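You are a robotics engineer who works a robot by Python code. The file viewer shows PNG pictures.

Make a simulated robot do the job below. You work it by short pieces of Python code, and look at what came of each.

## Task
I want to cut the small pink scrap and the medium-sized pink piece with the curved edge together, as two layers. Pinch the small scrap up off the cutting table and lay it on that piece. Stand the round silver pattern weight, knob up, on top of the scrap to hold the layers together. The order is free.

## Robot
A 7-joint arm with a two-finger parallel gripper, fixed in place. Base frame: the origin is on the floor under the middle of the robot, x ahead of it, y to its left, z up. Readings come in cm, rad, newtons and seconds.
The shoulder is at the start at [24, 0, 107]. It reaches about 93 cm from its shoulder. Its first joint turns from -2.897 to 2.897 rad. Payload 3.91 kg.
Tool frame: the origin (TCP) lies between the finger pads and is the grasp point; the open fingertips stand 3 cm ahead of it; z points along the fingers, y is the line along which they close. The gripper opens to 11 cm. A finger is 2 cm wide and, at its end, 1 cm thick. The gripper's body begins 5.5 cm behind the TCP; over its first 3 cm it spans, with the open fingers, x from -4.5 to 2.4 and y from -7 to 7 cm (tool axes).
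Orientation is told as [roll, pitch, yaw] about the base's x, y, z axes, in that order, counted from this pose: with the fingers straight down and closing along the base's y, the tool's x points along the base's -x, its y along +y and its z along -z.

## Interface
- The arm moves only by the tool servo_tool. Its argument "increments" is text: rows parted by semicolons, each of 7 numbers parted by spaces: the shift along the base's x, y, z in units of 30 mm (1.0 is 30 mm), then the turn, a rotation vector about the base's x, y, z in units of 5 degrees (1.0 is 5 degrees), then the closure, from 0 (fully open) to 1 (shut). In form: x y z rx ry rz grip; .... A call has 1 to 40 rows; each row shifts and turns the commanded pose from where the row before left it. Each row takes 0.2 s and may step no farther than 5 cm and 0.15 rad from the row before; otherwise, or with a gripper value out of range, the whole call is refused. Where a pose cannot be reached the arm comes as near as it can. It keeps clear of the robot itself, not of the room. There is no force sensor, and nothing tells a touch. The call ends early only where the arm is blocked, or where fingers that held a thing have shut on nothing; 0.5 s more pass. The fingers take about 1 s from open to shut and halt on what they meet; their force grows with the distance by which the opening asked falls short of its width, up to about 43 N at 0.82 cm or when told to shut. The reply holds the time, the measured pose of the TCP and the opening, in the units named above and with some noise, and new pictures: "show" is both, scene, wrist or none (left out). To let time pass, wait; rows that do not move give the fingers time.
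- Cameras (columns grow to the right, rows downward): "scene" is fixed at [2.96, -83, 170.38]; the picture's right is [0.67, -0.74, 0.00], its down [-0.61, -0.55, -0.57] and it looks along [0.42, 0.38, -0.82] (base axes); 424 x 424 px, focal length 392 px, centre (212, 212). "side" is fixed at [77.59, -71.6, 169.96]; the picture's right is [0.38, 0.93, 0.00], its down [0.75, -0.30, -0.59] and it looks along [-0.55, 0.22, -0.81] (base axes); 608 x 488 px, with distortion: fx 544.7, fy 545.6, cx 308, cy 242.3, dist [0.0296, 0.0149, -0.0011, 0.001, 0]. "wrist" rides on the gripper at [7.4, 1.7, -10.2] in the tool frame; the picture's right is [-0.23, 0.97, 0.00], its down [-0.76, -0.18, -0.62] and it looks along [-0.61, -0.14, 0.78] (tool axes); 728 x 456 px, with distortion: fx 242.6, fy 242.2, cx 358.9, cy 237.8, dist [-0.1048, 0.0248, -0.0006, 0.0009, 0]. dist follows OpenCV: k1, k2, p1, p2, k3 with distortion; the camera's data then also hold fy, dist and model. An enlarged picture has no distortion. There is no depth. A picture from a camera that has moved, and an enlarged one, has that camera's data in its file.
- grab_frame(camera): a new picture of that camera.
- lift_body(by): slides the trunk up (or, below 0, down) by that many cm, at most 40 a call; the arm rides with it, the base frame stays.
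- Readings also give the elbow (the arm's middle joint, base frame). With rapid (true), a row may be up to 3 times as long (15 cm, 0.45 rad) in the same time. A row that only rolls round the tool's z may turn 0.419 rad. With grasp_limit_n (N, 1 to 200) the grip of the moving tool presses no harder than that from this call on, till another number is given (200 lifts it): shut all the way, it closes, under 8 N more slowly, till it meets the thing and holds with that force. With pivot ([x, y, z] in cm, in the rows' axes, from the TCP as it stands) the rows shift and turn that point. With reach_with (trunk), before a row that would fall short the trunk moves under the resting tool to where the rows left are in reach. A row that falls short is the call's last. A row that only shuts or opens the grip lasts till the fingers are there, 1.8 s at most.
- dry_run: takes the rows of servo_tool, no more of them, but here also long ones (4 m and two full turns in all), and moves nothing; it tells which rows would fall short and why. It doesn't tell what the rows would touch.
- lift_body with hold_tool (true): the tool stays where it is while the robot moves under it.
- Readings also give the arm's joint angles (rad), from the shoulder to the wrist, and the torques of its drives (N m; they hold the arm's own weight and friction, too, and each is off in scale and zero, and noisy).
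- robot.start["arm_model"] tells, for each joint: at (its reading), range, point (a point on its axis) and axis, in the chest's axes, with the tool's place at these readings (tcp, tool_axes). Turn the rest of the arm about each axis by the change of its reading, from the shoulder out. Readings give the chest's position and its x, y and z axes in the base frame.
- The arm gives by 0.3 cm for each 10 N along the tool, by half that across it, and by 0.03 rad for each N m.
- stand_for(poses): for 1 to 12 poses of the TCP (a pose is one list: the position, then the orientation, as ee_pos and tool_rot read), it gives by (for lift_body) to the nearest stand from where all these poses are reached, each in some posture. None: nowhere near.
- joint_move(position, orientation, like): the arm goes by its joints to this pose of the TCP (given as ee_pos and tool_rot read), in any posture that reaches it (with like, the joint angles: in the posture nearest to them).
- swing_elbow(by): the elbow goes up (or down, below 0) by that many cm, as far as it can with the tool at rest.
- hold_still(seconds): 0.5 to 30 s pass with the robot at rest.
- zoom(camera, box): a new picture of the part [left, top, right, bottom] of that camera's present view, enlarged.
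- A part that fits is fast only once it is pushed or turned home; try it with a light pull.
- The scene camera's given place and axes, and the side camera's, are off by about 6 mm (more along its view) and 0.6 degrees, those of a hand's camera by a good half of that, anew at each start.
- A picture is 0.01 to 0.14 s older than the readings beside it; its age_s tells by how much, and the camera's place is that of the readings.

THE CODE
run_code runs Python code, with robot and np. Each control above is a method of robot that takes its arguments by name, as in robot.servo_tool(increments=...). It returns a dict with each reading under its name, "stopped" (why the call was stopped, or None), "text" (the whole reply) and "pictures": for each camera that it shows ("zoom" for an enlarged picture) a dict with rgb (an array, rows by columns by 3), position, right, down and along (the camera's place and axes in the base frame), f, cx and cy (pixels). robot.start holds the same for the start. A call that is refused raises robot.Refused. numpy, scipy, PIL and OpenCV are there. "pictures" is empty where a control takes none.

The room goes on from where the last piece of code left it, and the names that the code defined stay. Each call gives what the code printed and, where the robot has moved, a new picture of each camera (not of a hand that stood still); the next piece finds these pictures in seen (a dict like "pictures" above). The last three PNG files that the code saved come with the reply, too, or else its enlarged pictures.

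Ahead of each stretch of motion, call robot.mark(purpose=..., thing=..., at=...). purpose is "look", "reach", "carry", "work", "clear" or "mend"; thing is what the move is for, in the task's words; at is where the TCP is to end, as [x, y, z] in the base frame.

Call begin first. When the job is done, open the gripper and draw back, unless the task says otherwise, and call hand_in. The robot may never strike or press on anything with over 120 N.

Request:
begin()

```text
The code runs in /workdir/runs/start0.
time_s: 0.0
ee_pos: [30.44, -27.06, 116.87]
tool_rot: [0.001, 0.001, 0.0]
width: 11.01
joint angles: [0.098, 1.963, 0.815, 2.124, 0.796, 1.915, 0.621]
joint torques: [0.19, 11.86, -6.12, -4.16, 0.0, -0.06, -0.01]
elbow: [55.92, -5.73, 123.07]
trunk travel left (down, up): [-58.5, 9.8]
chest position: [13.94, -0.08, 106.95]
chest axes: [[1.0, 0.0, 0.0], [0.0, 1.0, 0.0], [0.0, 0.0, 1.0]]
at 0 s; pictures: scene, wrist, side
```

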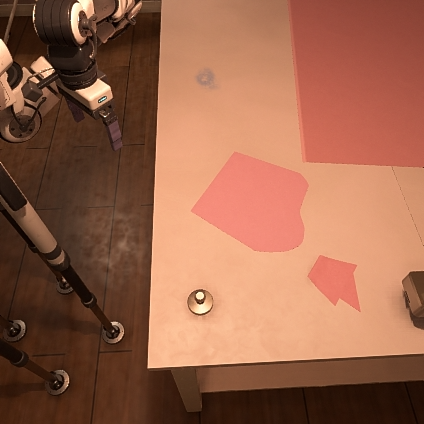

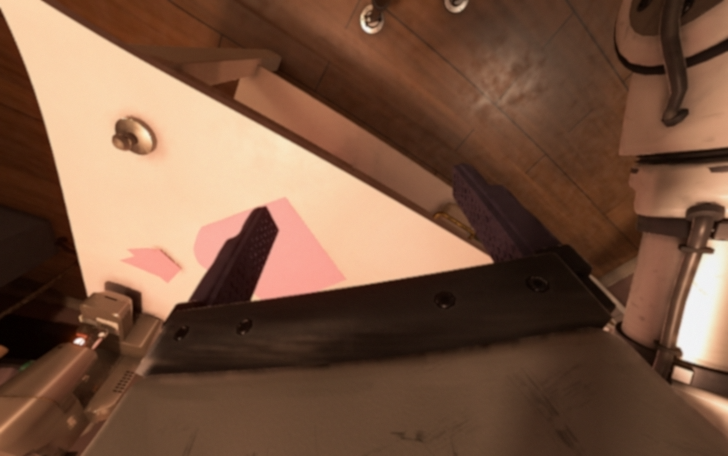

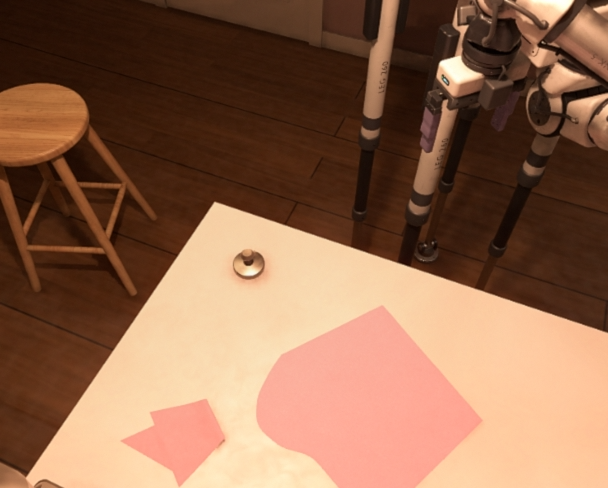

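```python
import numpy as np, cv2
from PIL import Image
S=robot.start
print(S.keys())
print({k:v for k,v in S.items() if k not in('pictures','text')})
for k,p in S['pictures'].items(): print(k,{a:b for a,b in p.items() if a!='rgb'})
Z={}
Z['side_scrap']=robot.zoom(camera='side',box=[110,370,240,488])['pictures']['zoom']
Z['side_w']=robot.zoom(camera='side',box=[210,225,290,305])['pictures']['zoom']
Z['scene_scrap']=robot.zoom(camera='scene',box=[295,243,375,323])['pictures']['zoom']
for k in Z:
    Image.fromarray(Z[k]['rgb']).save(k+'.png'); print(k,Z[k]['rgb'].shape,{a:b for a,b in Z[k].items() if a!='rgb'})
```

```text
dict_keys(['stopped', 'text', 'time_s', 'ee_pos', 'tool_rot', 'width', 'joint angles', 'joint torques', 'elbow', 'trunk travel left (down, up)', 'chest position', 'chest axes', 'pictures', 'arm_model'])
{'stopped': None, 'time_s': 0.0, 'ee_pos': [30.44, -27.06, 116.87], 'tool_rot': [0.001, 0.001, 0.0], 'width': 11.01, 'joint angles': [0.098, 1.963, 0.815, 2.124, 0.796, 1.915, 0.621], 'joint torques': [0.19, 11.86, -6.12, -4.16, 0.0, -0.06, -0.01], 'elbow': [55.92, -5.73, 123.07], 'trunk travel left (down, up)': [-58.5, 9.8], 'chest position': [13.94, -0.08, 106.95], 'chest axes': [[1.0, 0.0, 0.0], [0.0, 1.0, 0.0], [0.0, 0.0, 1.0]], 'arm_model': {'at': [0.09756, 1.9635, 0.81524, 2.12389, 0.79604, 1.91532, 0.62099], 'range': [[-2.86234, 2.86234], [-1.15192, 2.16421], [-2.56563, 2.56563], [0.03491, 2.56563], [-2.86234, 2.86234], [-2.00713, 2.00713], [-3.00197, 3.00197]], 'point': [[10.0, 0.0, 10.0], [10.0, 0.0, 0.0], [19.93, -0.97, 4.13], [41.93, -5.71, 16.01], [35.26, -13.58, 22.23], [16.51, -26.98, 30.51], [16.51, -26.98, 23.51]], 'axis': [[0.0, 0.0, -1.0], [-0.0974, -0.9952, 0.0], [0.9195, -0.09, 0.3827], [0.2104, -0.7096, -0.6724], [-0.7656, -0.5474,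 0.3381], [0.5816, -0.8135, 0.0001], [-0.0002, -0.0002, -1.0]], 'slides': [False, False, False, False, False, False, False], 'tcp': [16.51, -26.98, 10.01], 'tool_axes': [[-1.0, 0.0002, 0.0002], [0.0002, 1.0, -0.0002], [-0.0002, -0.0002, -1.0]]}}
scene {'position': array([  2.96, -83.  , 170.38]), 'right': array([ 0.671 , -0.7414,  0.    ]), 'down': array([-0.6106, -0.5526, -0.5672]), 'along': array([ 0.4206,  0.3806, -0.8236]), 'f': 391.6, 'cx': 212.0, 'cy': 212.0, 'age_s': 0.023}
wrist {'position': array([ 23.17, -25.35, 127.28]), 'right': array([2.275e-01, 9.738e-01, 8.000e-04]), 'down': array([ 0.7613, -0.1784,  0.6234]), 'along': array([ 0.6072, -0.1412, -0.782 ]), 'f': 242.6, 'cx': 358.9, 'cy': 237.8, 'fy': 242.2, 'dist': array([-0.1048,  0.0248, -0.0006,  0.0009,  0.    ]), 'model': 'radial', 'age_s': 0.028}
side {'position': array([ 77.59, -71.6 , 169.96]), 'right': array([0.3764, 0.9265, 0.    ]), 'down': array([ 0.7477, -0.3038, -0.5904]), 'along': array([-0.547 ,  0.2222, -0.8071]), 'f': 544.7, 'cx': 308.0, 'cy': 242.3, 'fy': 545.6, 'dist': array([ 0.0296,  0.0149, -0.0011,  0.001 ,  0.    ]), 'model': 'radial', 'age_s': 0.027}
side_scrap (486, 608, 3) {'position': array([ 77.59, -71.6 , 169.96]), 'right': array([0.3764, 0.9265, 0.    ]), 'down': array([ 0.7477, -0.3038, -0.5904]), 'along': array([-0.547 ,  0.2222, -0.8071]), 'f': 2264.2, 'cx': 854.4, 'cy': -527.9, 'age_s': 0.027}
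side_w (486, 608, 3) {'position': array([ 77.59, -71.6 , 169.96]), 'right': array([0.3764, 0.9265, 0.    ]), 'down': array([ 0.7477, -0.3038, -0.5904]), 'along': array([-0.547 ,  0.2222, -0.8071]), 'f': 3317.2, 'cx': 657.0, 'cy': 104.9, 'age_s': 0.027}
scene_scrap (424, 424, 3) {'position': array([  2.96, -83.  , 170.38]), 'right': array([ 0.671 , -0.7414,  0.    ]), 'down': array([-0.6106, -0.5526, -0.5672]), 'along': array([ 0.4206,  0.3806, -0.8236]), 'f': 2075.7, 'cx': -439.9, 'cy': -164.3, 'age_s': 0.023}
at 0 s; pictures: side_scrap.png, side_w.png, scene_scrap.png
```

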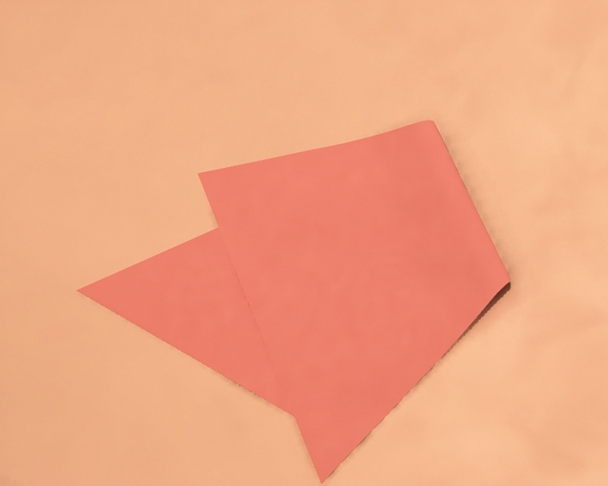

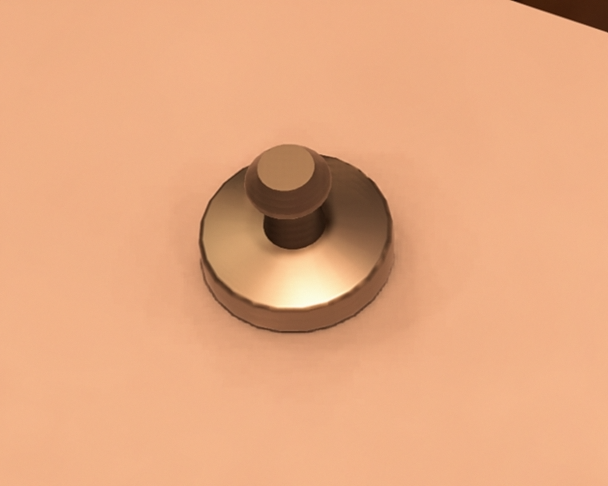

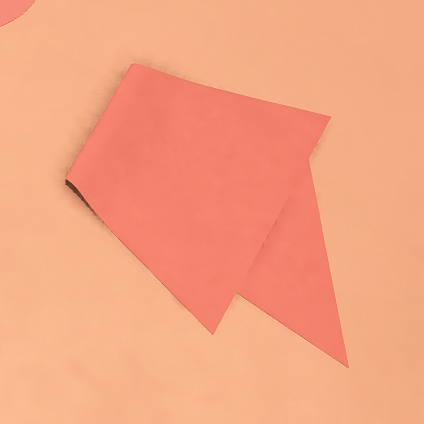

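```python
def ray(p,uv):
    uv=np.array(uv,float)
    if 'dist' in p:
        K=np.array([[p['f'],0,p['cx']],[0,p['fy'],p['cy']],[0,0,1]])
        n=cv2.undistortPointsIter(uv.reshape(1,1,2),K,np.array(p['dist']),None,None,(3,100,1e-9)).ravel()
    else: n=np.array([(uv[0]-p['cx'])/p['f'],(uv[1]-p['cy'])/p.get('fy',p['f'])])
    d=p['right']*n[0]+p['down']*n[1]+p['along']
    return np.array(p['position'],float),d/np.linalg.norm(d)
def onz(p,uv,z):
    o,d=ray(p,uv); return o+d*(z-o[2])/d[2]
def tri(obs):
    A=np.zeros((3,3));b=np.zeros(3);R=[ray(p,uv) for p,uv in obs]
    for o,d in R:
        M=np.eye(3)-np.outer(d,d);A+=M;b+=M@o
    x=np.linalg.solve(A,b)
    return x,[float(np.linalg.norm(np.cross(x-o,d))) for o,d in R]
def proj(p,X):
    X=np.atleast_2d(np.array(X,float))-p['position']
    c=np.stack([X@p['right'],X@p['down'],X@p['along']],1)
    K=np.array([[p['f'],0,p['cx']],[0,p.get('fy',p['f']),p['cy']],[0,0,1]])
    uv,_=cv2.projectPoints(c,np.zeros(3),np.zeros(3),K,np.array(p.get('dist',np.zeros(5)),float))
    return uv.reshape(-1,2)
np.set_printoptions(precision=2,suppress=True)
a,b=Z['side_scrap'],Z['scene_scrap']
for n,u,v in [('tip',(77,290),(349,368)),('c1',(198,173),(213,334)),('c2',(321,484),(331,117)),('n1',(218,229),(236,293)),('n2',(295,416),(309,158)),('f1',(433,121),(66,181)),('f2',(510,284),(134,64))]:
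    print(n,*tri([(a,u),(b,v)]))
P=S['pictures']
print('tablecorner',*tri([(P['side'],(215,202)),(P['scene'],(148,367))]))
print('pc1',*tri([(P['side'],(383,306)),(P['scene'],(191,211)),(P['wrist'],(285,197))]))
print('pc2',*tri([(P['side'],(482,421)),(P['scene'],(235,152)),(P['wrist'],(346,279))]))
Z['scene_w']=robot.zoom(camera='scene',box=[165,265,237,337])['pictures']['zoom']
Z['scene_piece']=robot.zoom(camera='scene',box=[180,135,320,275])['pictures']['zoom']
Z['wrist_scrap']=robot.zoom(camera='wrist',box=[95,225,215,300])['pictures']['zoom']
for k in ['scene_w','scene_piece','wrist_scrap']:
    Image.fromarray(Z[k]['rgb']).save(k+'.png')
```

```text
tip [ 45.89 -87.07  90.47] [0.5454089390469767, 0.5454089390470072]
c1 [ 43.43 -82.32  90.52] [0.5551222460008892, 0.5551222460009101]
c2 [ 55.14 -80.84  90.51] [0.5435755828111009, 0.5435755828110733]
n1 [ 45.61 -82.1   90.42] [0.5758699354519496, 0.5758699354519538]
n2 [ 52.77 -81.13  90.59] [0.5264791177160356, 0.5264791177160693]
f1 [ 44.86 -74.13  90.82] [0.4969963693997432, 0.49699636939975705]
f2 [ 51.4  -73.22  90.87] [0.5329557352590255, 0.5329557352590376]
tablecorner [  8.3  -62.08  90.8 ] [0.558139952269863, 0.5581399522698568]
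pc1 [ 40.33 -42.51  90.31] [0.4963268855735469, 0.5382954942564295, 0.2011640610602383]
pc2 [ 62.9  -37.73  90.31] [0.5802284685238908, 0.4914551796464089, 0.12977758606835105]
at 0 s; pictures: scene_w.png, scene_piece.png, wrist_scrap.png
```

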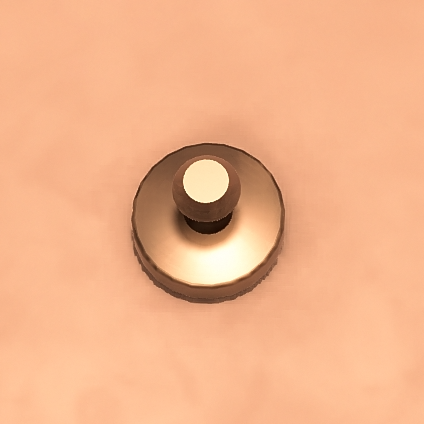

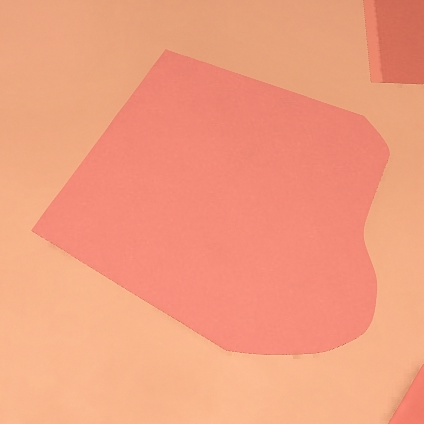

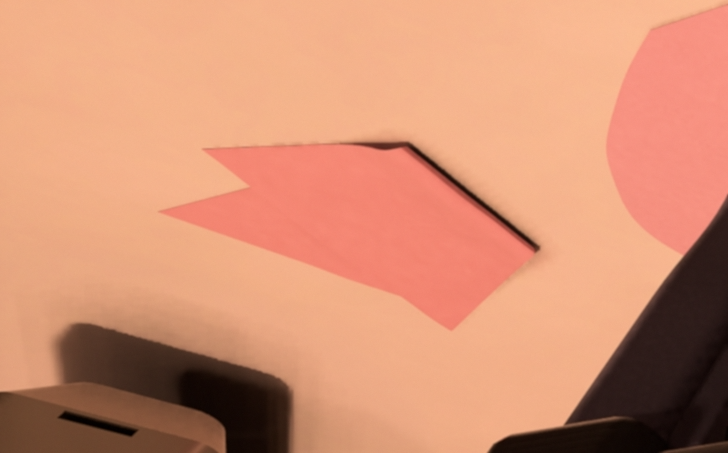

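```python
Z['side_fold']=robot.zoom(camera='side',box=[160,410,240,488])['pictures']['zoom']
Z['scene_fold']=robot.zoom(camera='scene',box=[298,248,368,318])['pictures']['zoom']
Z['wrist_sm']=robot.zoom(camera='wrist',box=[0,230,300,456])['pictures']['zoom']
def enh(im,s=2):
    g=im.astype(float)
    g=cv2.resize(g,None,fx=s,fy=s,interpolation=cv2.INTER_CUBIC)
    return np.clip(g,0,255).astype(np.uint8)
def enh2(im,s=2):
    g=im.astype(float).mean(2); m=np.median(g[(im[...,0].astype(int)-im[...,1])>90])
    g=cv2.resize((g-m)*10+128,None,fx=s,fy=s,interpolation=cv2.INTER_CUBIC)
    return np.clip(g,0,255).astype(np.uint8)
Image.fromarray(enh(Z['side_fold']['rgb'])).save('a.png')
Image.fromarray(enh2(Z['scene_fold']['rgb'])).save('b.png')
Image.fromarray(Z['wrist_sm']['rgb']).save('c.png')
```

```text
at 0 s; pictures: a.png, b.png, c.png
```

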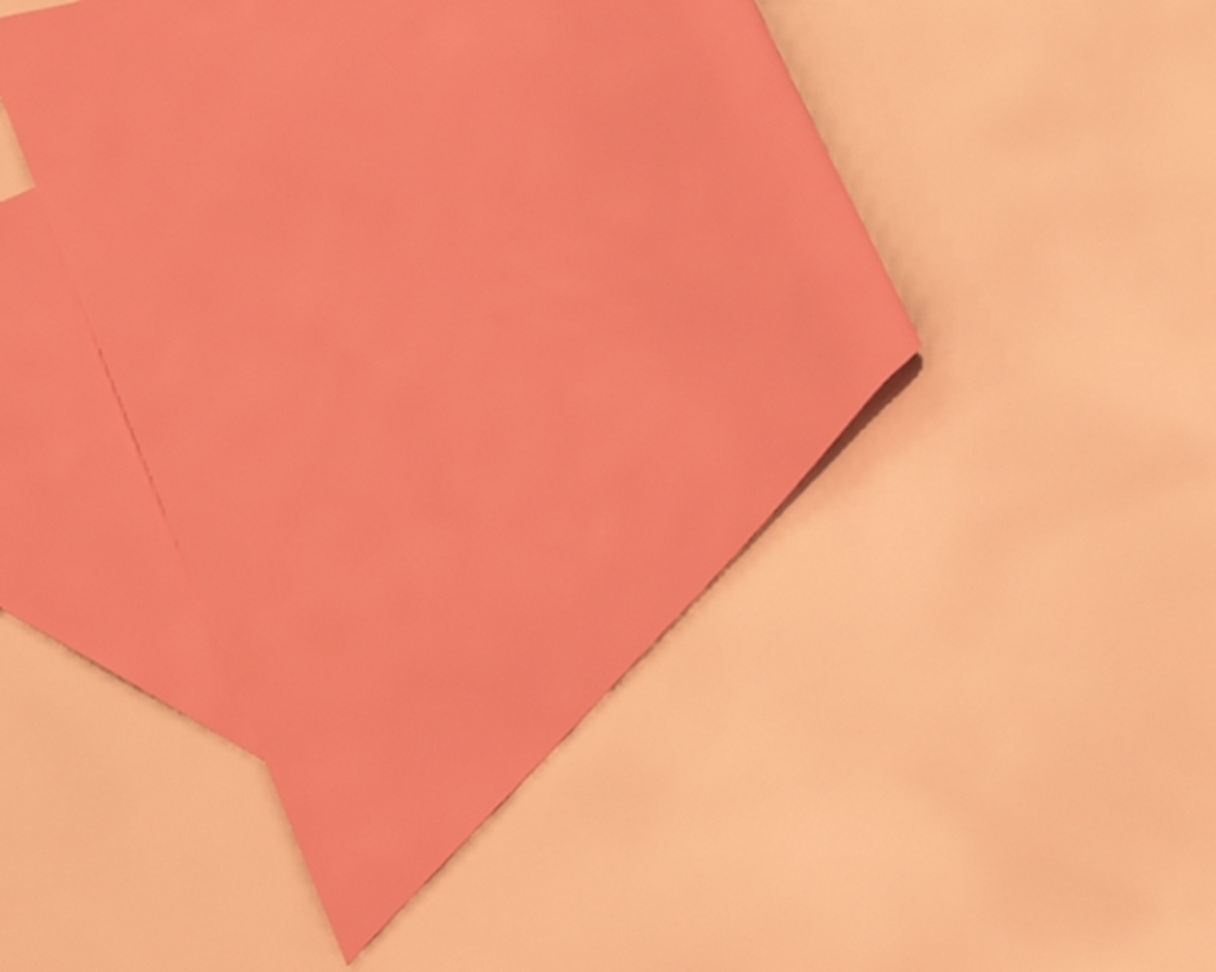

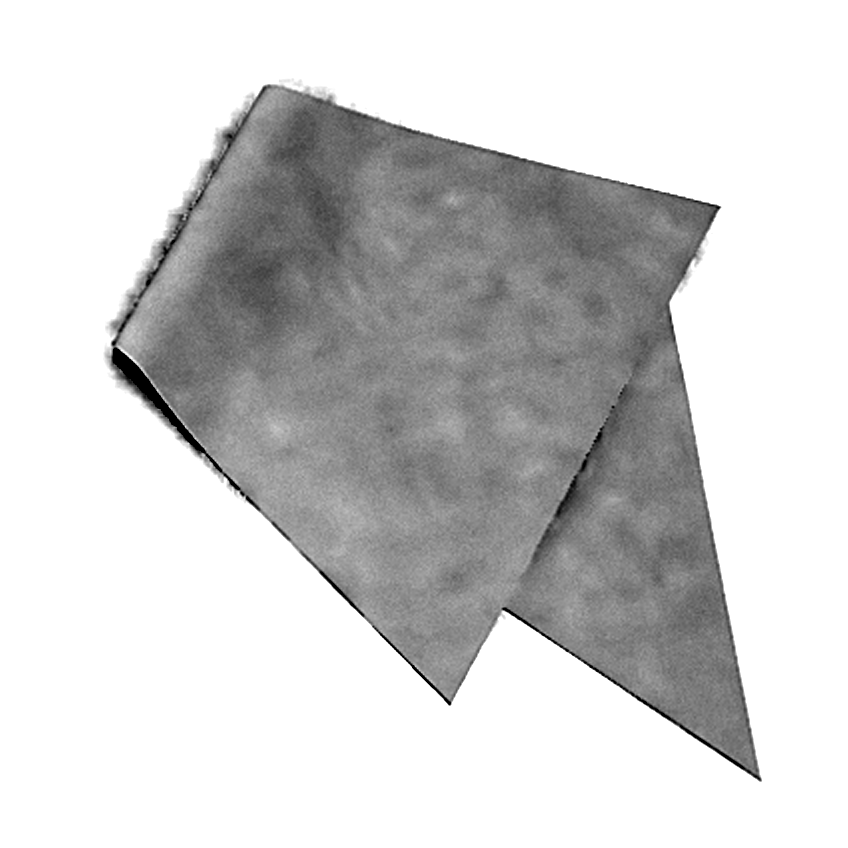

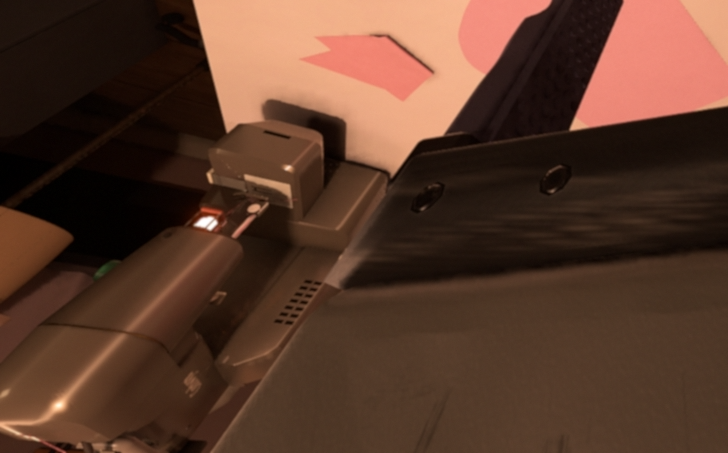

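```python
from scipy.spatial.transform import Rotation as Rot
def ortho(p,z,x0=10,x1=80,y0=-100,y1=-30,s=10):
    xs=np.arange(x0,x1,1/s); ys=np.arange(y1,y0,-1/s)
    X,Y=np.meshgrid(xs,ys); uv=proj(p,np.stack([X.ravel(),Y.ravel(),np.full(X.size,z)],1)).reshape(*X.shape,2).astype(np.float32)
    im=cv2.remap(p['rgb'],uv[...,0],uv[...,1],cv2.INTER_LINEAR).copy()
    for x in range(int(np.ceil(x0/5))*5,int(x1),5):
        cv2.line(im,(int((x-x0)*s),0),(int((x-x0)*s),im.shape[0]),(120,120,120),1); cv2.putText(im,str(x),(int((x-x0)*s)+2,12),0,0.4,(0,0,255))
    for y in range(int(np.ceil(y0/5))*5,int(y1),5):
        cv2.line(im,(0,int((y1-y)*s)),(im.shape[1],int((y1-y)*s)),(120,120,120),1); cv2.putText(im,str(y),(2,int((y1-y)*s)-2),0,0.4,(0,0,255))
    return im
Image.fromarray(np.hstack([ortho(P['scene'],90.4),ortho(P['side'],90.4)])).save('a.png')
print('knob top',*tri([(Z['side_w'],(286,167)),(Z['scene_w'],(205.5,181))]))
R0=np.diag([-1.,1,-1])
def toolR(az,lean):
    # az: heading of the lean (deg); lean: outward tilt of the fingers (deg)
    return Rot.from_euler('z',az,degrees=True).as_matrix()@Rot.from_euler('y',-lean,degrees=True).as_matrix()@R0
def rpy(R): return Rot.from_matrix(R@R0.T).as_euler('xyz')
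def Rof(r): return Rot.from_euler('xyz',r).as_matrix()@R0
for lean in (0,10,15,20,25,30,35):
    R=toolR(-80,lean); tcp=np.array([48.4,-76,90.4])-3*R[:,2]
    r=robot.stand_for(poses=[list(map(float,np.r_[tcp,rpy(R)]))])
    print(lean,tcp,rpy(R),r['text'])
```

```text
knob top [ 24.56 -60.7   94.76] [0.525518824806912, 0.5255188248068892]
0 [ 48.4 -76.   93.4] [ 0.   0.  -1.4] by: None
10 [ 48.31 -75.49  93.35] [ 0.   -0.17 -1.4 ] by: None
15 [ 48.27 -75.24  93.3 ] [ 0.   -0.26 -1.4 ] by: None
20 [ 48.22 -74.99  93.22] [-0.   -0.35 -1.4 ] by: None
25 [ 48.18 -74.75  93.12] [ 0.   -0.44 -1.4 ] by: None
30 [ 48.14 -74.52  93.  ] [-0.   -0.52 -1.4 ] by: 0.0
35 [ 48.1  -74.31  92.86] [-0.   -0.61 -1.4 ] by: 0.0
at 0 s; pictures: scene, wrist, side, a.png
```

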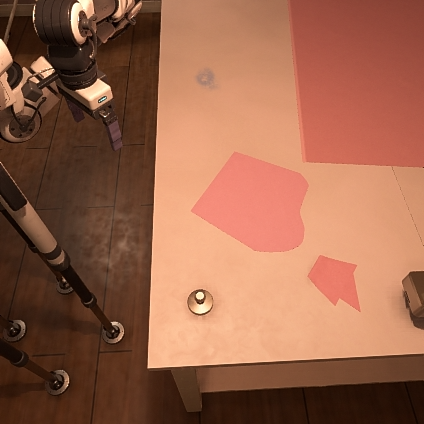

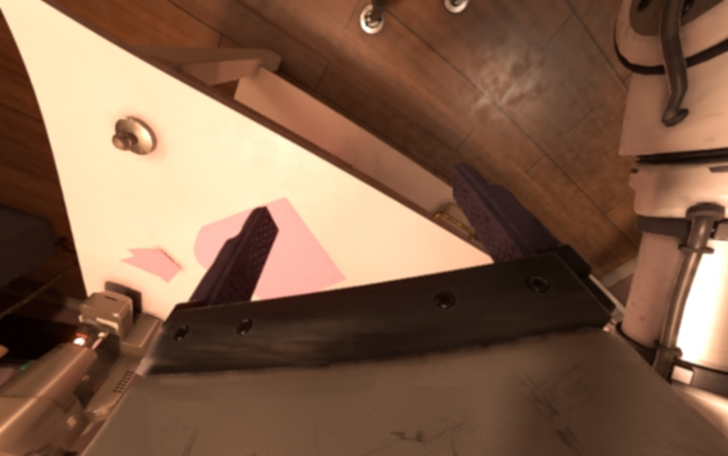

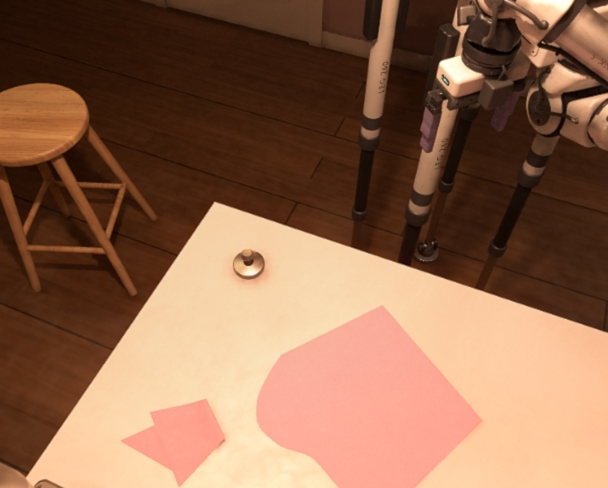

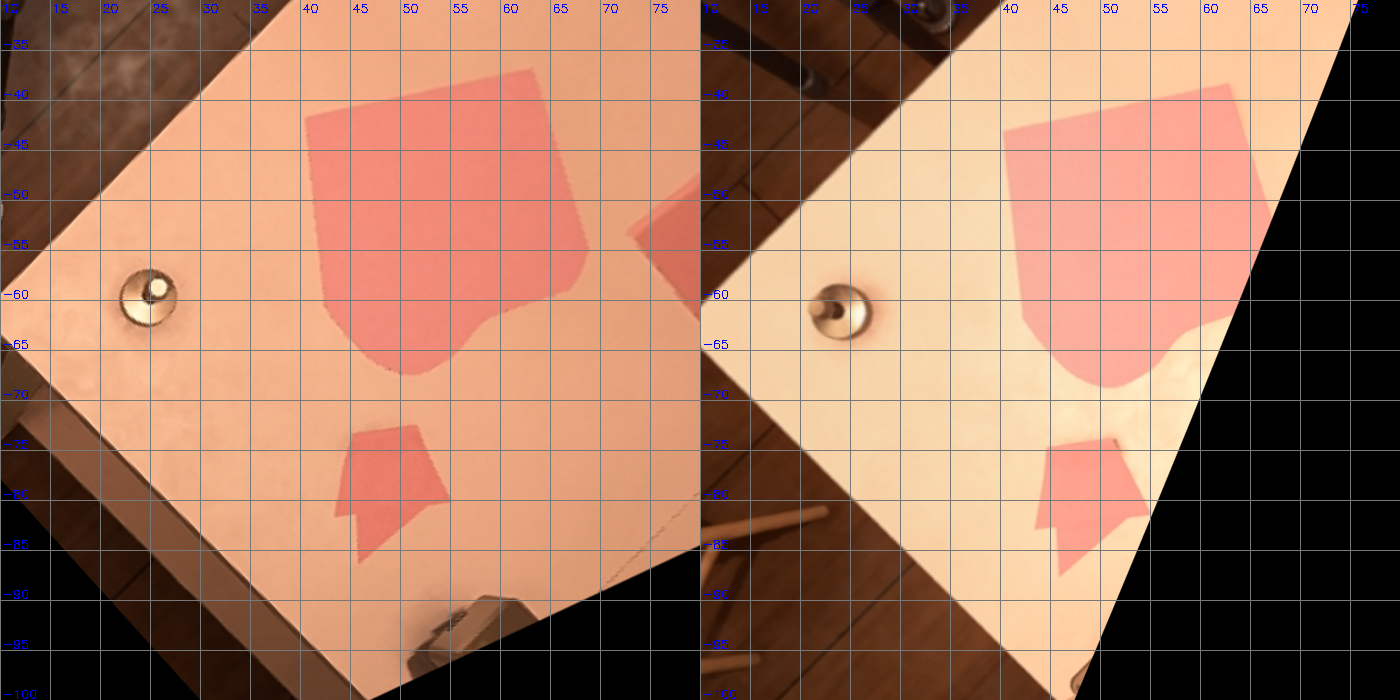

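```python
Z['f_scene']=robot.zoom(camera='scene',box=[50,60,150,160])['pictures']['zoom']
Z['f_side']=robot.zoom(camera='side',box=[400,40,545,160])['pictures']['zoom']
Z['f_wl']=robot.zoom(camera='wrist',box=[160,190,330,310])['pictures']['zoom']
Z['f_wr']=robot.zoom(camera='wrist',box=[420,150,590,270])['pictures']['zoom']
Image.fromarray(enh(Z['f_scene']['rgb']*1.8)).save('a.png')
Image.fromarray(enh(Z['f_side']['rgb']*1.8)).save('b.png')
Image.fromarray(enh(np.vstack([Z['f_wl']['rgb'],Z['f_wr']['rgb']])*2.5,1)).save('c.png')
```

```text
at 0 s; pictures: a.png, b.png, c.png
```

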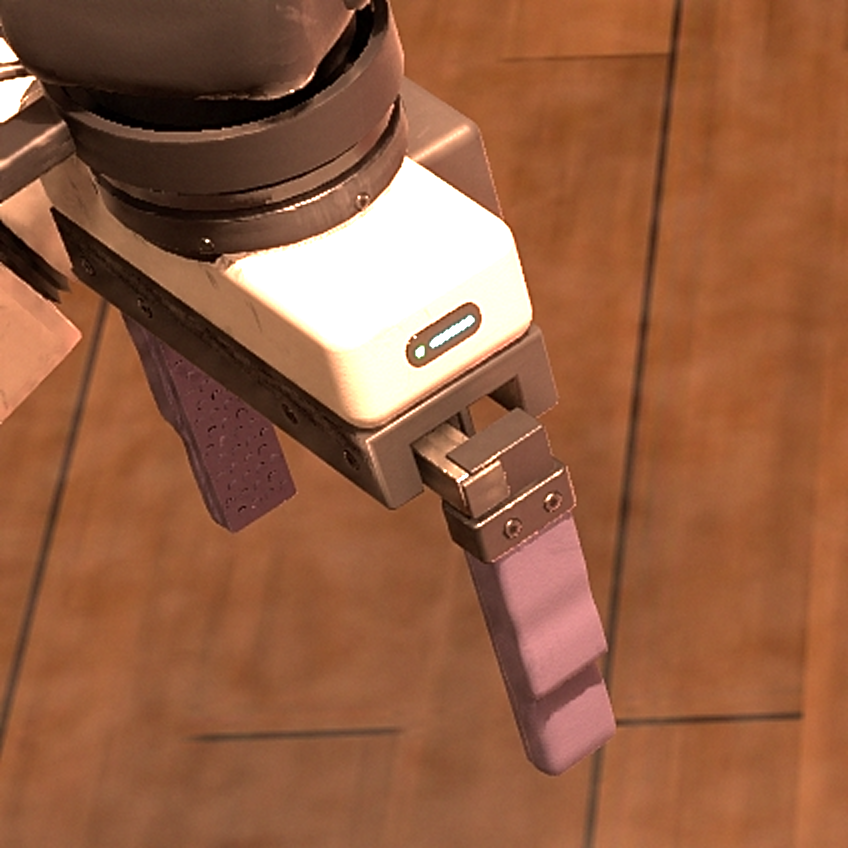

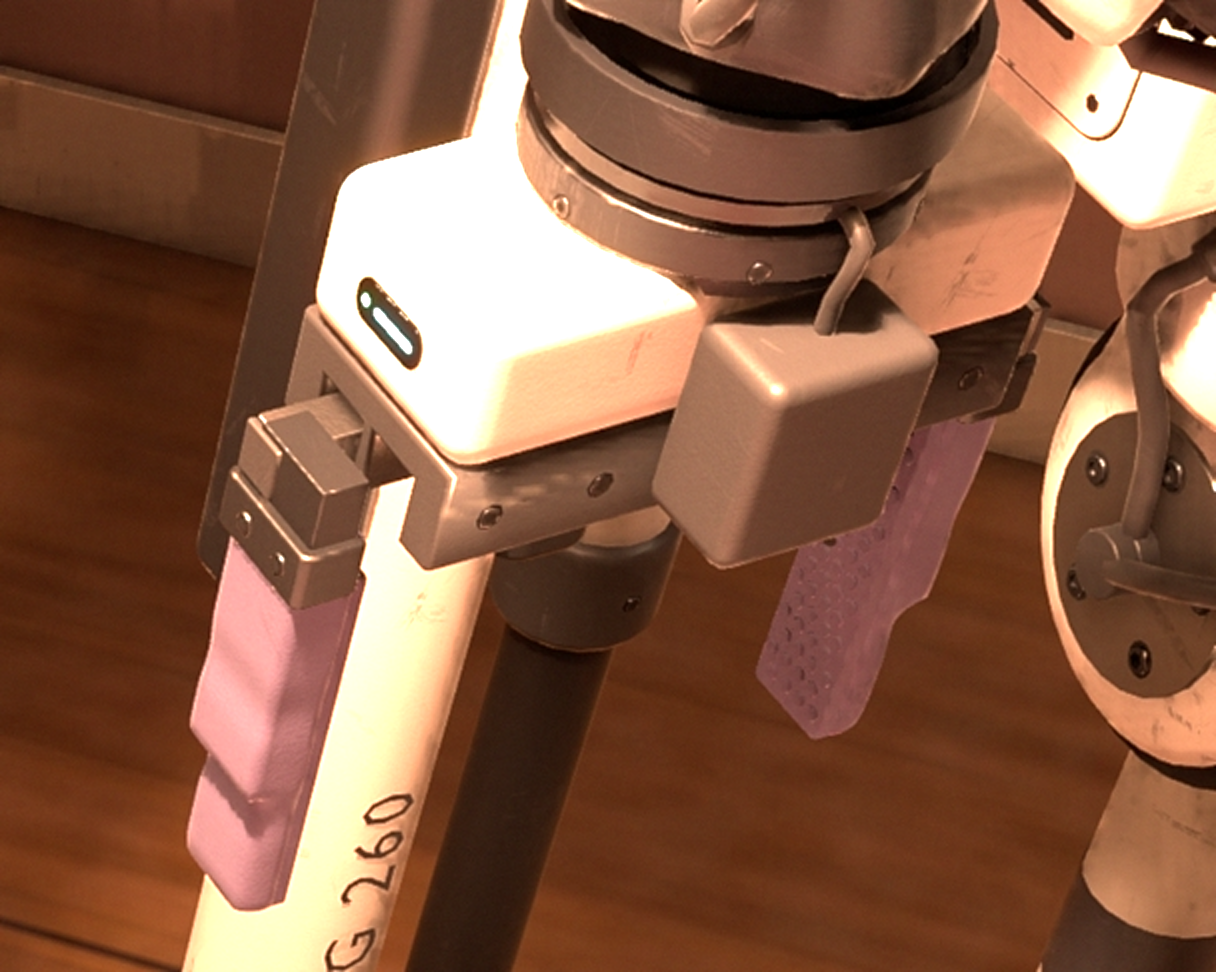

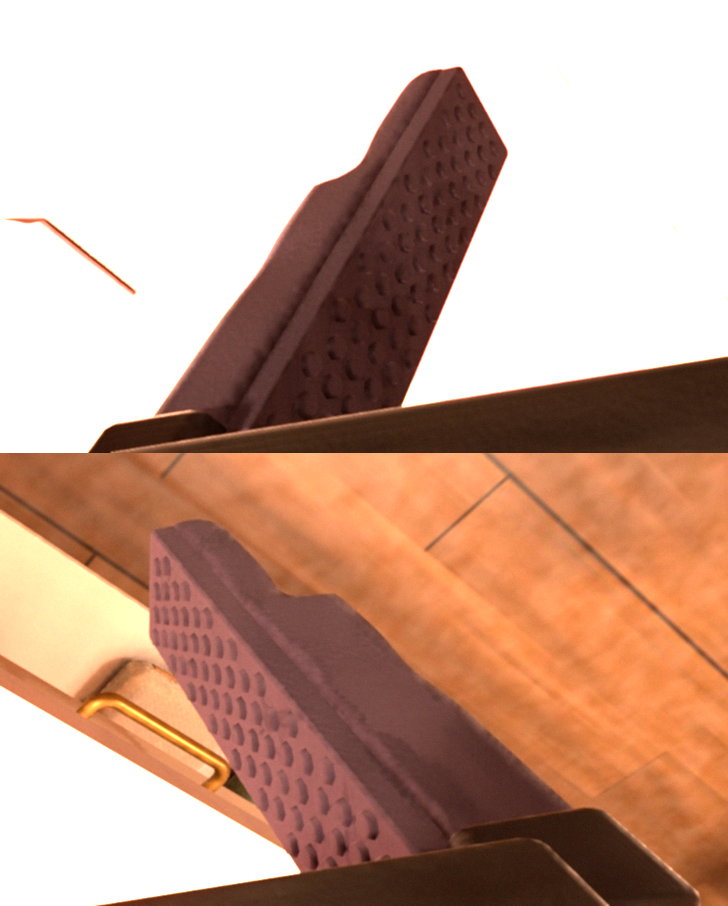

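```python
from scipy.optimize import least_squares
from scipy.ndimage import map_coordinates, gaussian_filter
def pinkness(im):
    g=im.astype(float); return (g[...,0]-g[...,1])/(g[...,0]+1)
def edge_line(p,A,B,w=8,t0=0.12,t1=0.88,ch=None):
    # fit the picture edge near the pixel segment A-B; returns homogeneous line
    g=gaussian_filter(p['rgb'][...,1].astype(float),0.8) if ch is None else ch
    A=np.array(A,float);B=np.array(B,float);d=(B-A)/np.linalg.norm(B-A);n=np.array([-d[1],d[0]])
    pts=[];ss=np.arange(-w,w+.01,0.25)
    for t in np.linspace(t0,t1,30):
        c=A+(B-A)*t;q=c[None]+ss[:,None]*n
        v=map_coordinates(g,[q[:,1],q[:,0]],order=1,mode='nearest');dv=np.gradient(v);dv*=np.sign(v[-1]-v[0]);k=np.argmax(dv)
        m=np.abs(ss-ss[k])<2.5;wt=np.clip(dv[m],0,None)**2
        pts.append(c+n*(ss[m]@wt)/(wt.sum()+1e-9))
    vx,vy,x,y=cv2.fitLine(np.array(pts,np.float32),cv2.DIST_HUBER,0,0.01,0.01).ravel()
    return np.cross([x,y,1],[x+vx*100,y+vy*100,1])
def corner(p,C,A,B,w=8,t1=0.6):
    x=np.cross(edge_line(p,C,A,w,0.1,t1),edge_line(p,C,B,w,0.1,t1));return x[:2]/x[2]
Z['side_piece']=robot.zoom(camera='side',box=[245,290,495,488])['pictures']['zoom']
Z['wrist_piece']=robot.zoom(camera='wrist',box=[180,185,360,300])['pictures']['zoom']
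Z['wrist_w']=robot.zoom(camera='wrist',box=[75,98,195,173])['pictures']['zoom']
for n,k in zip('abc',['side_piece','wrist_piece','wrist_w']): Image.fromarray(Z[k]['rgb']).save(n+'.png')
T0=np.array(S['ee_pos']);Rt=Rof(S['tool_rot'])
for k in ['f_scene','f_side','f_wl','f_wr']:
    print(k,[( (sx,sy),proj(Z[k],T0+Rt@np.array([sx,sy*5.5,3]))[0]) for sx in(1,-1) for sy in (1,-1)])
```

```text
f_scene [((1, 1), array([117.66, 274.3 ])), ((1, -1), array([262.87, 385.61])), ((-1, 1), array([150.72, 253.37])), ((-1, -1), array([296.14, 362.35]))]
f_side [((1, 1), array([396.88, 332.3 ])), ((1, -1), array([137.75, 410.25])), ((-1, 1), array([427.53, 366.54])), ((-1, -1), array([165.77, 446.62]))]
f_wl [((1, 1), array([1105.41,  -83.1 ])), ((1, -1), array([480.53,  51.9 ])), ((-1, 1), array([1105.6 ,   24.37])), ((-1, -1), array([526.67, 139.28]))]
f_wr [((1, 1), array([131.76,  72.87])), ((1, -1), array([-483.69,  205.83])), ((-1, 1), array([131.94, 178.71])), ((-1, -1), array([-438.25,  291.89]))]
at 0 s; pictures: a.png, b.png, c.png
```

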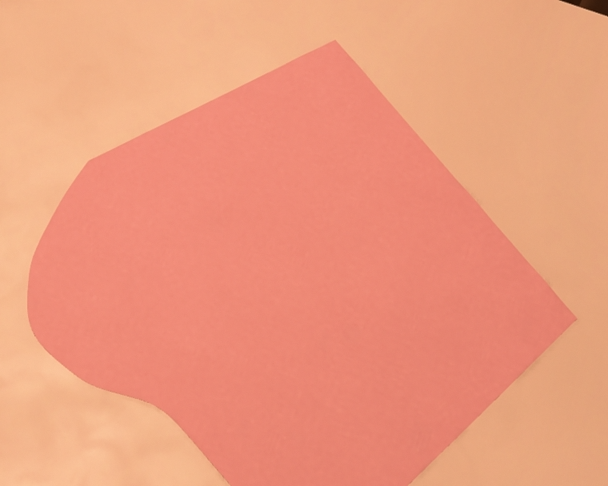

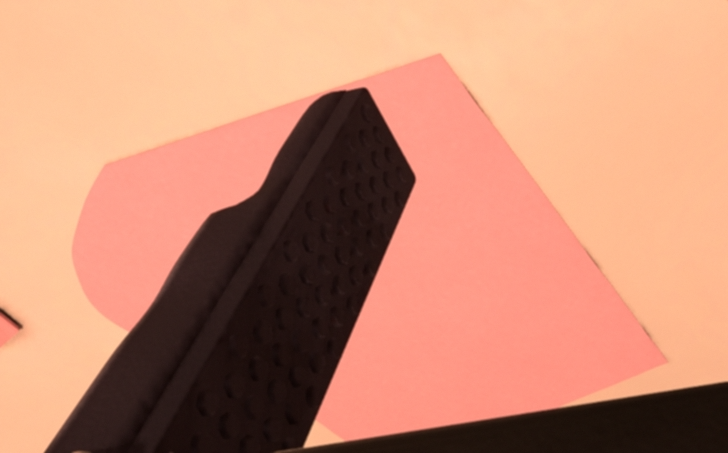

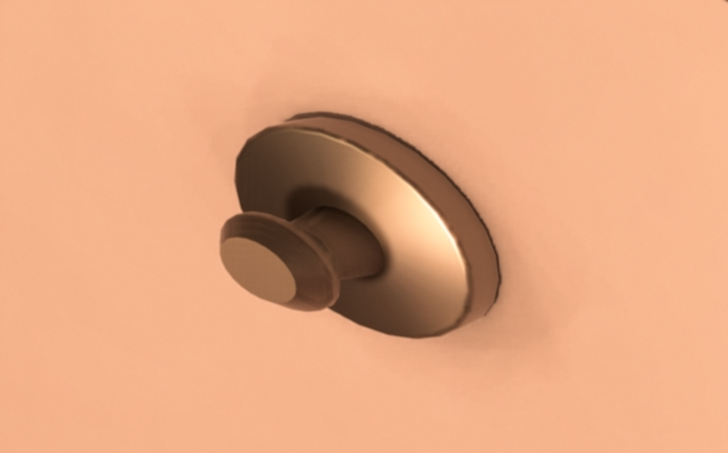

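```python
OBS=[] # cam, pic, name, uv
def scrap_obs(cam,p,d,w=6):
    nb={'tip':('n1','n2'),'c1':('n1','f1'),'c2':('n2','f2'),'n1':('c1','tip'),'n2':('c2','tip')}
    for k,(u,v) in nb.items():
        A=np.array(d[u],float);B=np.array(d[v],float);C=np.array(d[k],float)
        if v[0]=='f': B=C+(B-C)*0.6
        x=corner(p,C,A,B,w=w,t1=0.8); 
        if np.linalg.norm(x-C)>4: print('off',cam,k,x,C); x=C
        OBS.append((cam,p,k,x))
scrap_obs('side',Z['side_scrap'],dict(tip=(77,290),c1=(198,173),c2=(321,484),n1=(218,229),n2=(295,416),f1=(433,121),f2=(510,284)),4)
scrap_obs('scene',Z['scene_scrap'],dict(tip=(349,368),c1=(213,334),c2=(331,117),n1=(236,293),n2=(309,158),f1=(66,181),f2=(134,64)),4)
scrap_obs('wrist',Z['wrist_scrap'],dict(tip=(158,211),c1=(202,149),c2=(452,330),n1=(250,187),n2=(401,296),f1=(410,143),f2=(540,249)),4)
def piece_obs(cam,p,pc1,pc2,pc3,pc4):
    OBS.append((cam,p,'pc1',corner(p,pc1,pc2,pc3,4,0.18)));OBS.append((cam,p,'pc2',corner(p,pc2,pc1,pc4,4,0.25)))
    print(OBS[-2][3],OBS[-1][3])
piece_obs('side',Z['side_piece'],(335,40),(577,319),(90,161),(410,484))
piece_obs('scene',Z['scene_piece'],(32,231),(166,49),(226,349),(364,116))
piece_obs('wrist',Z['wrist_piece'],(441,53),(669,361),(106,163),(560,405))
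OBS+= [('side',Z['side_w'],'knob',(286,167.5)),('scene',Z['scene_w'],'knob',(205.5,181)),('wrist',Z['wrist_w'],'knob',(258.5,270.5))]
OBS+= [('side',P['side'],'tc',(215,201.5)),('scene',P['scene'],'tc',(147.5,367.5))]
FO=[('scene',Z['f_scene'],(1,1),(116,266)),('scene',Z['f_scene'],(-1,1),(149,246.5)),('side',Z['f_side'],(1,1),(377.5,336)),('side',Z['f_side'],(-1,1),(407.5,370)),('side',Z['f_side'],(-1,-1),(141.5,451)),
('wrist',Z['f_wl'],(1,-1),(461,66)),('wrist',Z['f_wl'],(-1,-1),(508,154)),('wrist',Z['f_wr'],(1,1),(150,79)),('wrist',Z['f_wr'],(-1,1),(149,184))]
FO=[(c,p,s,uv,T0,Rt,11.0) for c,p,s,uv in FO]
CAMS=['scene','side','wrist']
def fix(p,d):
    B=np.stack([p['right'],p['down'],p['along']],1);B2=B@Rot.from_rotvec(d[3:]).as_matrix()
    q=dict(p);q.update(position=p['position']+B@d[:3],right=B2[:,0],down=B2[:,1],along=B2[:,2]);return q
FLAT={'tip':0.06,'c1':0.1,'c2':0.1,'n1':0.1,'n2':0.1,'pc1':0.06,'pc2':0.06,'tc':0}
def bundle():
    global CAL,PT,ZT
    names=sorted({o[2] for o in OBS}); X0=[tri([(o[1],o[3]) for o in OBS if o[2]==n])[0] for n in names]
    def res(x):
        cal={c:x[6*i:6*i+6] for i,c in enumerate(CAMS)};zt=x[18];hw=x[19];pts=dict(zip(names,x[20:].reshape(-1,3)));r=[]
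        for c,p,n,uv in OBS:
            sg=(0.0015 if c=='wrist' else 0.0005)*(3 if n=='tc' else 1)
            r+=list((proj(fix(p,cal[c]),pts[n])[0]-uv)/p['f']/sg)
        for c,p,s,uv,T,R,w in FO:
            r+=list((proj(fix(p,cal[c]),T+R@np.array([s[0],s[1]*(w/2+hw),3]))[0]-uv)/p['f']/(0.005 if c=='wrist' else 0.001))
        for c in CAMS:
            k=0.55 if c=='wrist' else 1
            r+=list(cal[c]/(k*np.array([.4,.4,.7,.007,.007,.007])))
        for n in names:
            if n in FLAT: r.append((pts[n][2]-zt-FLAT[n])/0.05)
        r.append(hw/0.15)
        return np.array(r)
    s=least_squares(res,np.r_[np.zeros(18),90.4,0,np.ravel(X0)]);x=s.x
    sd=np.sqrt(np.diag(np.linalg.inv(s.jac.T@s.jac)))
    CAL={c:x[6*i:6*i+6] for i,c in enumerate(CAMS)};PT=dict(zip(names,x[20:].reshape(-1,3)));ZT=x[18]
    print('rms',np.sqrt(np.mean(s.fun**2)),'max',np.abs(s.fun).max(),'ZT',ZT,'+-',sd[18],'hw',x[19])
    for c in CAMS: print(c,CAL[c][:3],np.degrees(CAL[c][3:]))
    for n in names: print(n,PT[n])
bundle()
```

```text
[335.96  38.39] [577.47 317.47]
[ 29.6 230.3] [164.72  48.55]
[441.51  51.75] [669.18 360.93]
rms 0.4302000415793628 max 1.5111609365373937 ZT 89.73870348400318 +- 0.1621131914552928 hw 0.10818806405783961
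scene [ 0.07 -0.35 -0.65] [-0.58  0.05  0.1 ]
side [ 0.21 -0.19 -0.26] [-0.02  0.3   0.18]
wrist [-0.03 -0.28  0.58] [-0.02  0.25  0.13]
c1 [ 43.19 -82.48  89.82]
c2 [ 55.09 -81.01  89.84]
knob [ 24.27 -60.47  94.06]
n1 [ 45.38 -82.23  89.84]
n2 [ 52.65 -81.32  89.84]
pc1 [ 40.13 -42.05  89.79]
pc2 [ 63.03 -37.32  89.81]
tc [  7.56 -61.71  89.74]
tip [ 45.66 -87.3   89.81]
at 0 s; pictures: none, as the robot has not moved
```

```python
def C(cam,p): return fix(p,CAL[cam])
f1=tri([(C('side',Z['side_scrap']),(433,121)),(C('scene',Z['scene_scrap']),(66,181))])[0]
f2=tri([(C('side',Z['side_scrap']),(510,284)),(C('scene',Z['scene_scrap']),(134,64))])[0]
print(f1,f2)
CMD=dict(p=np.array(S['ee_pos'],float),R=R0.copy(),g=0.0)
def gw(w): return float(np.clip(1-w/11.0,0,1))
def rows_from(poses,start=None):
    s=start or CMD;p,R=s['p'],s['R'];out=[]
    for q,Q,g in poses:
        d=(q-p)/3;r=np.degrees(Rot.from_matrix(Q@R.T).as_rotvec())/5
        out.append(' '.join('%.4f'%v for v in [*d,*r,g]));p,R=q,Q
    return '; '.join(out)
def ease(n): 
    t=np.arange(1,n+1)/n; return t*t*(3-2*t)
def bez(pts,t):
    pts=[np.array(x,float) for x in pts]
    while len(pts)>1: pts=[a*(1-t)+b*t for a,b in zip(pts[:-1],pts[1:])]
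    return pts[0]
def path(p1,R1,g1,n,via=(),start=None,ts=None):
    s=start or CMD;rv=Rot.from_matrix(R1@s['R'].T).as_rotvec()
    return [(bez([s['p'],*via,p1],t),Rot.from_rotvec(rv*t).as_matrix()@s['R'],s['g']+(g1-s['g'])*t) for t in (ease(n) if ts is None else ts)]
def st(x): return dict(p=x[0],R=x[1],g=x[2])
LOG=[]
def go(poses,**kw):
    r=robot.servo_tool(increments=rows_from(poses),**kw);CMD.update(st(poses[-1]));LOG.append(r)
    print('stopped',r['stopped'],'t',r['time_s'],'pos',r['ee_pos'],'err',np.array(r['ee_pos'])-CMD['p'],'rot',r['tool_rot'],'roterr',np.degrees(Rot.from_matrix(Rof(r['tool_rot'])@CMD['R'].T).as_rotvec()),'w',r['width'])
    print(' q',r['joint angles'],'tau',r['joint torques'],'elbow',r['elbow'],'chest',r['chest position'])
    return r
sdir=(f2-f1);sdir[2]=0;sdir/=np.linalg.norm(sdir);ndir=np.array([sdir[1],-sdir[0],0])
pinch=(f1+f2)/2+2.2*ndir;pinch[2]=ZT
TIPC=np.array([1,0,3.])
for lean in (28,30,32,34):
    Rp=toolR(-80,lean);tp=pinch-Rp@TIPC
    hov=tp-Rp[:,2]*3+[0,0,3]
    A=path(hov,Rp,gw(3.6),20,via=[hov+[-3,14,14]])
    B=path(tp-[0,0,.4],Rp,gw(3.6),6,start=st(A[-1]))
    print(lean,tp,np.linalg.norm(tp-20.5*Rp[:,2]-[23.94,-.08,106.95]),robot.dry_run(increments=rows_from(A+B))['text'])
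```

```text
[ 44.71 -74.18  90.12] [ 51.33 -73.29  90.15]
28 [ 48.22 -75.4   92.86] 69.72649837768189 every row is in reach
30 [ 48.2  -75.29  92.84] 68.98206063331311 every row is in reach
32 [ 48.18 -75.18  92.81] 68.25124270585617 every row is in reach
34 [ 48.16 -75.08  92.79] 67.53539140386394 every row is in reach
at 0 s; pictures: scene, wrist, side
```

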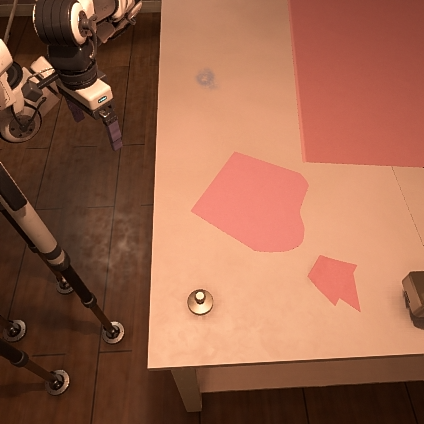

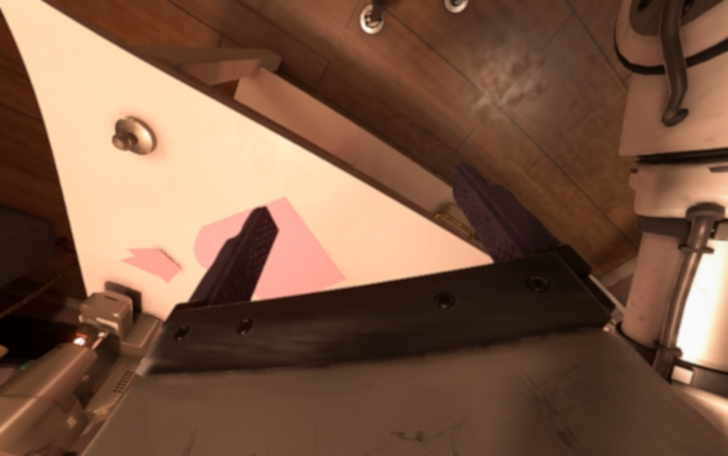

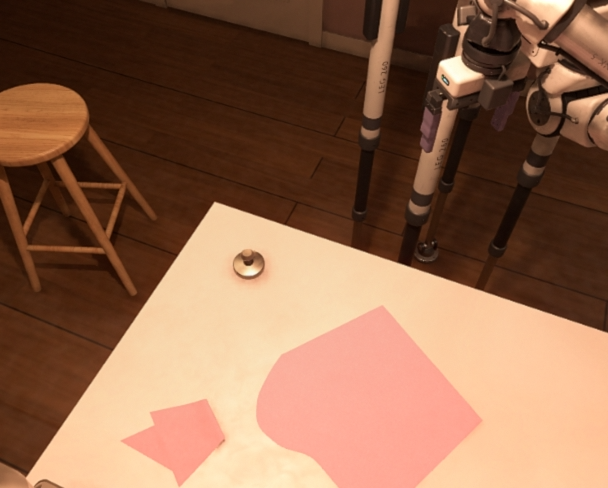

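```python
Rp=toolR(-81,30);tp=pinch-Rp@TIPC
hov=tp-Rp[:,2]*2+[0,0,2.5]
robot.mark(purpose='reach',thing='small pink scrap',at=[float(v) for v in tp])
A=path(hov,Rp,gw(3.6),21,via=[hov+[-3,12,14]])
r=go(A)
H=r
```

```text
stopped None t 4.7 pos [48.07, -74.35, 97.17] err [ 0.01 -0.05  0.1 ] rot [-0.001, -0.523, -1.41] roterr [0.03 0.05 0.18] w 3.67
 q [0.803, 1.651, 1.47, 0.859, 1.712, 1.196, 2.868] tau [-0.11, 25.46, -7.18, 0.4, 0.2, -0.61, -0.06] elbow [46.4, -28.22, 110.33] chest [14.06, -0.07, 107.13]
at 5 s; pictures: scene, wrist, side
```

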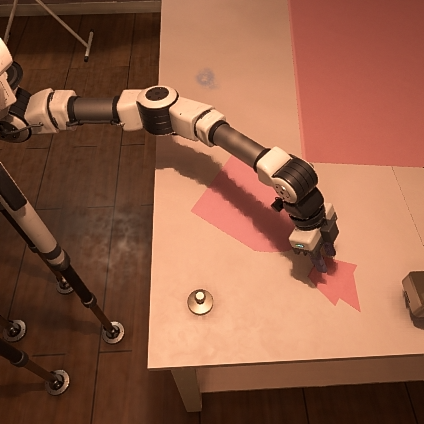

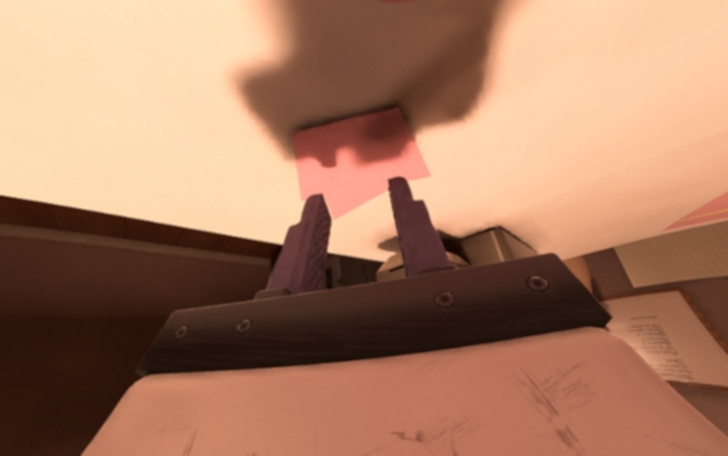

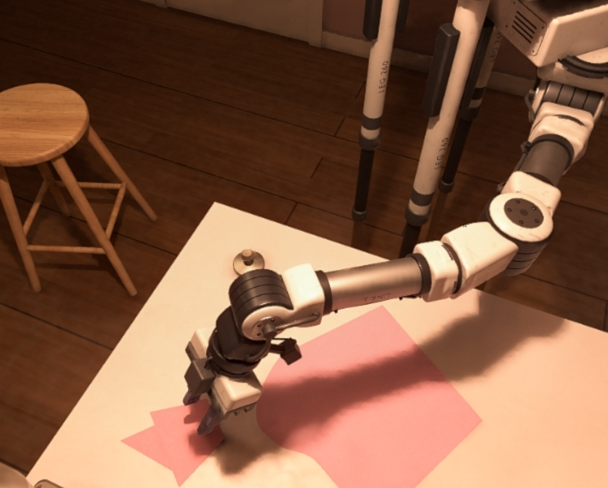

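```python
Z['h_w']=robot.zoom(camera='wrist',box=[250,90,480,235])['pictures']['zoom']
Z['h_scene']=robot.zoom(camera='scene',box=[290,235,370,315])['pictures']['zoom']
Z['h_side']=robot.zoom(camera='side',box=[150,370,250,450])['pictures']['zoom']
Image.fromarray(enh(Z['h_w']['rgb'])).save('a.png')
Image.fromarray(enh(Z['h_scene']['rgb']*1.5)).save('b.png')
Image.fromarray(enh(Z['h_side']['rgb']*1.5)).save('c.png')
rs=[robot.grab_frame(camera='wrist') for i in range(3)]
for x in rs: print(x.get('ee_pos'),x.get('tool_rot'),x.get('width'),x.get('joint torques'),x['pictures']['wrist']['position'])
T1=np.array(H['ee_pos']);R1=Rof(H['tool_rot'])
for k,c in [('h_w','wrist'),('h_scene','scene'),('h_side','side')]:
    print(k,[((sx,sy),2*proj(C(c,Z[k]),T1+R1@np.array([sx,sy*1.9,3]))[0]) for sx in(1,-1) for sy in (1,-1)])
print({n:2*proj(C('wrist',Z['h_w']),X)[0] for n,X in {**PT,'f1':f1,'f2':f2}.items() if n in('c1','c2','n1','n2','tip','f1','f2')})
```

```text
None None None None [ 48.04 -62.71 102.25]
None None None None [ 48.04 -62.71 102.25]
None None None None [ 48.04 -62.71 102.25]
h_w [((1, 1), array([847.47, 603.51])), ((1, -1), array([468.08, 685.17])), ((-1, 1), array([878.48, 776.13])), ((-1, -1), array([528.12, 845.41]))]
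h_scene [((1, 1), array([385.64, 204.78])), ((1, -1), array([310.28, 343.74])), ((-1, 1), array([475.78, 222.64])), ((-1, -1), array([401.13, 364.23]))]
h_side [((1, 1), array([718.34, 671.54])), ((1, -1), array([577.56, 393.52])), ((-1, 1), array([565.25, 724.35])), ((-1, -1), array([425.8 , 440.13]))]
{'c1': array([338.77, 718.4 ]), 'c2': array([1111.79,  571.3 ]), 'n1': array([474.32, 694.14]), 'n2': array([945.97, 604.12]), 'tip': array([537.1 , 831.23]), 'f1': array([271.05, 315.96]), 'f2': array([923.6 , 165.18])}
at 5 s; pictures: a.png, b.png, c.png
```

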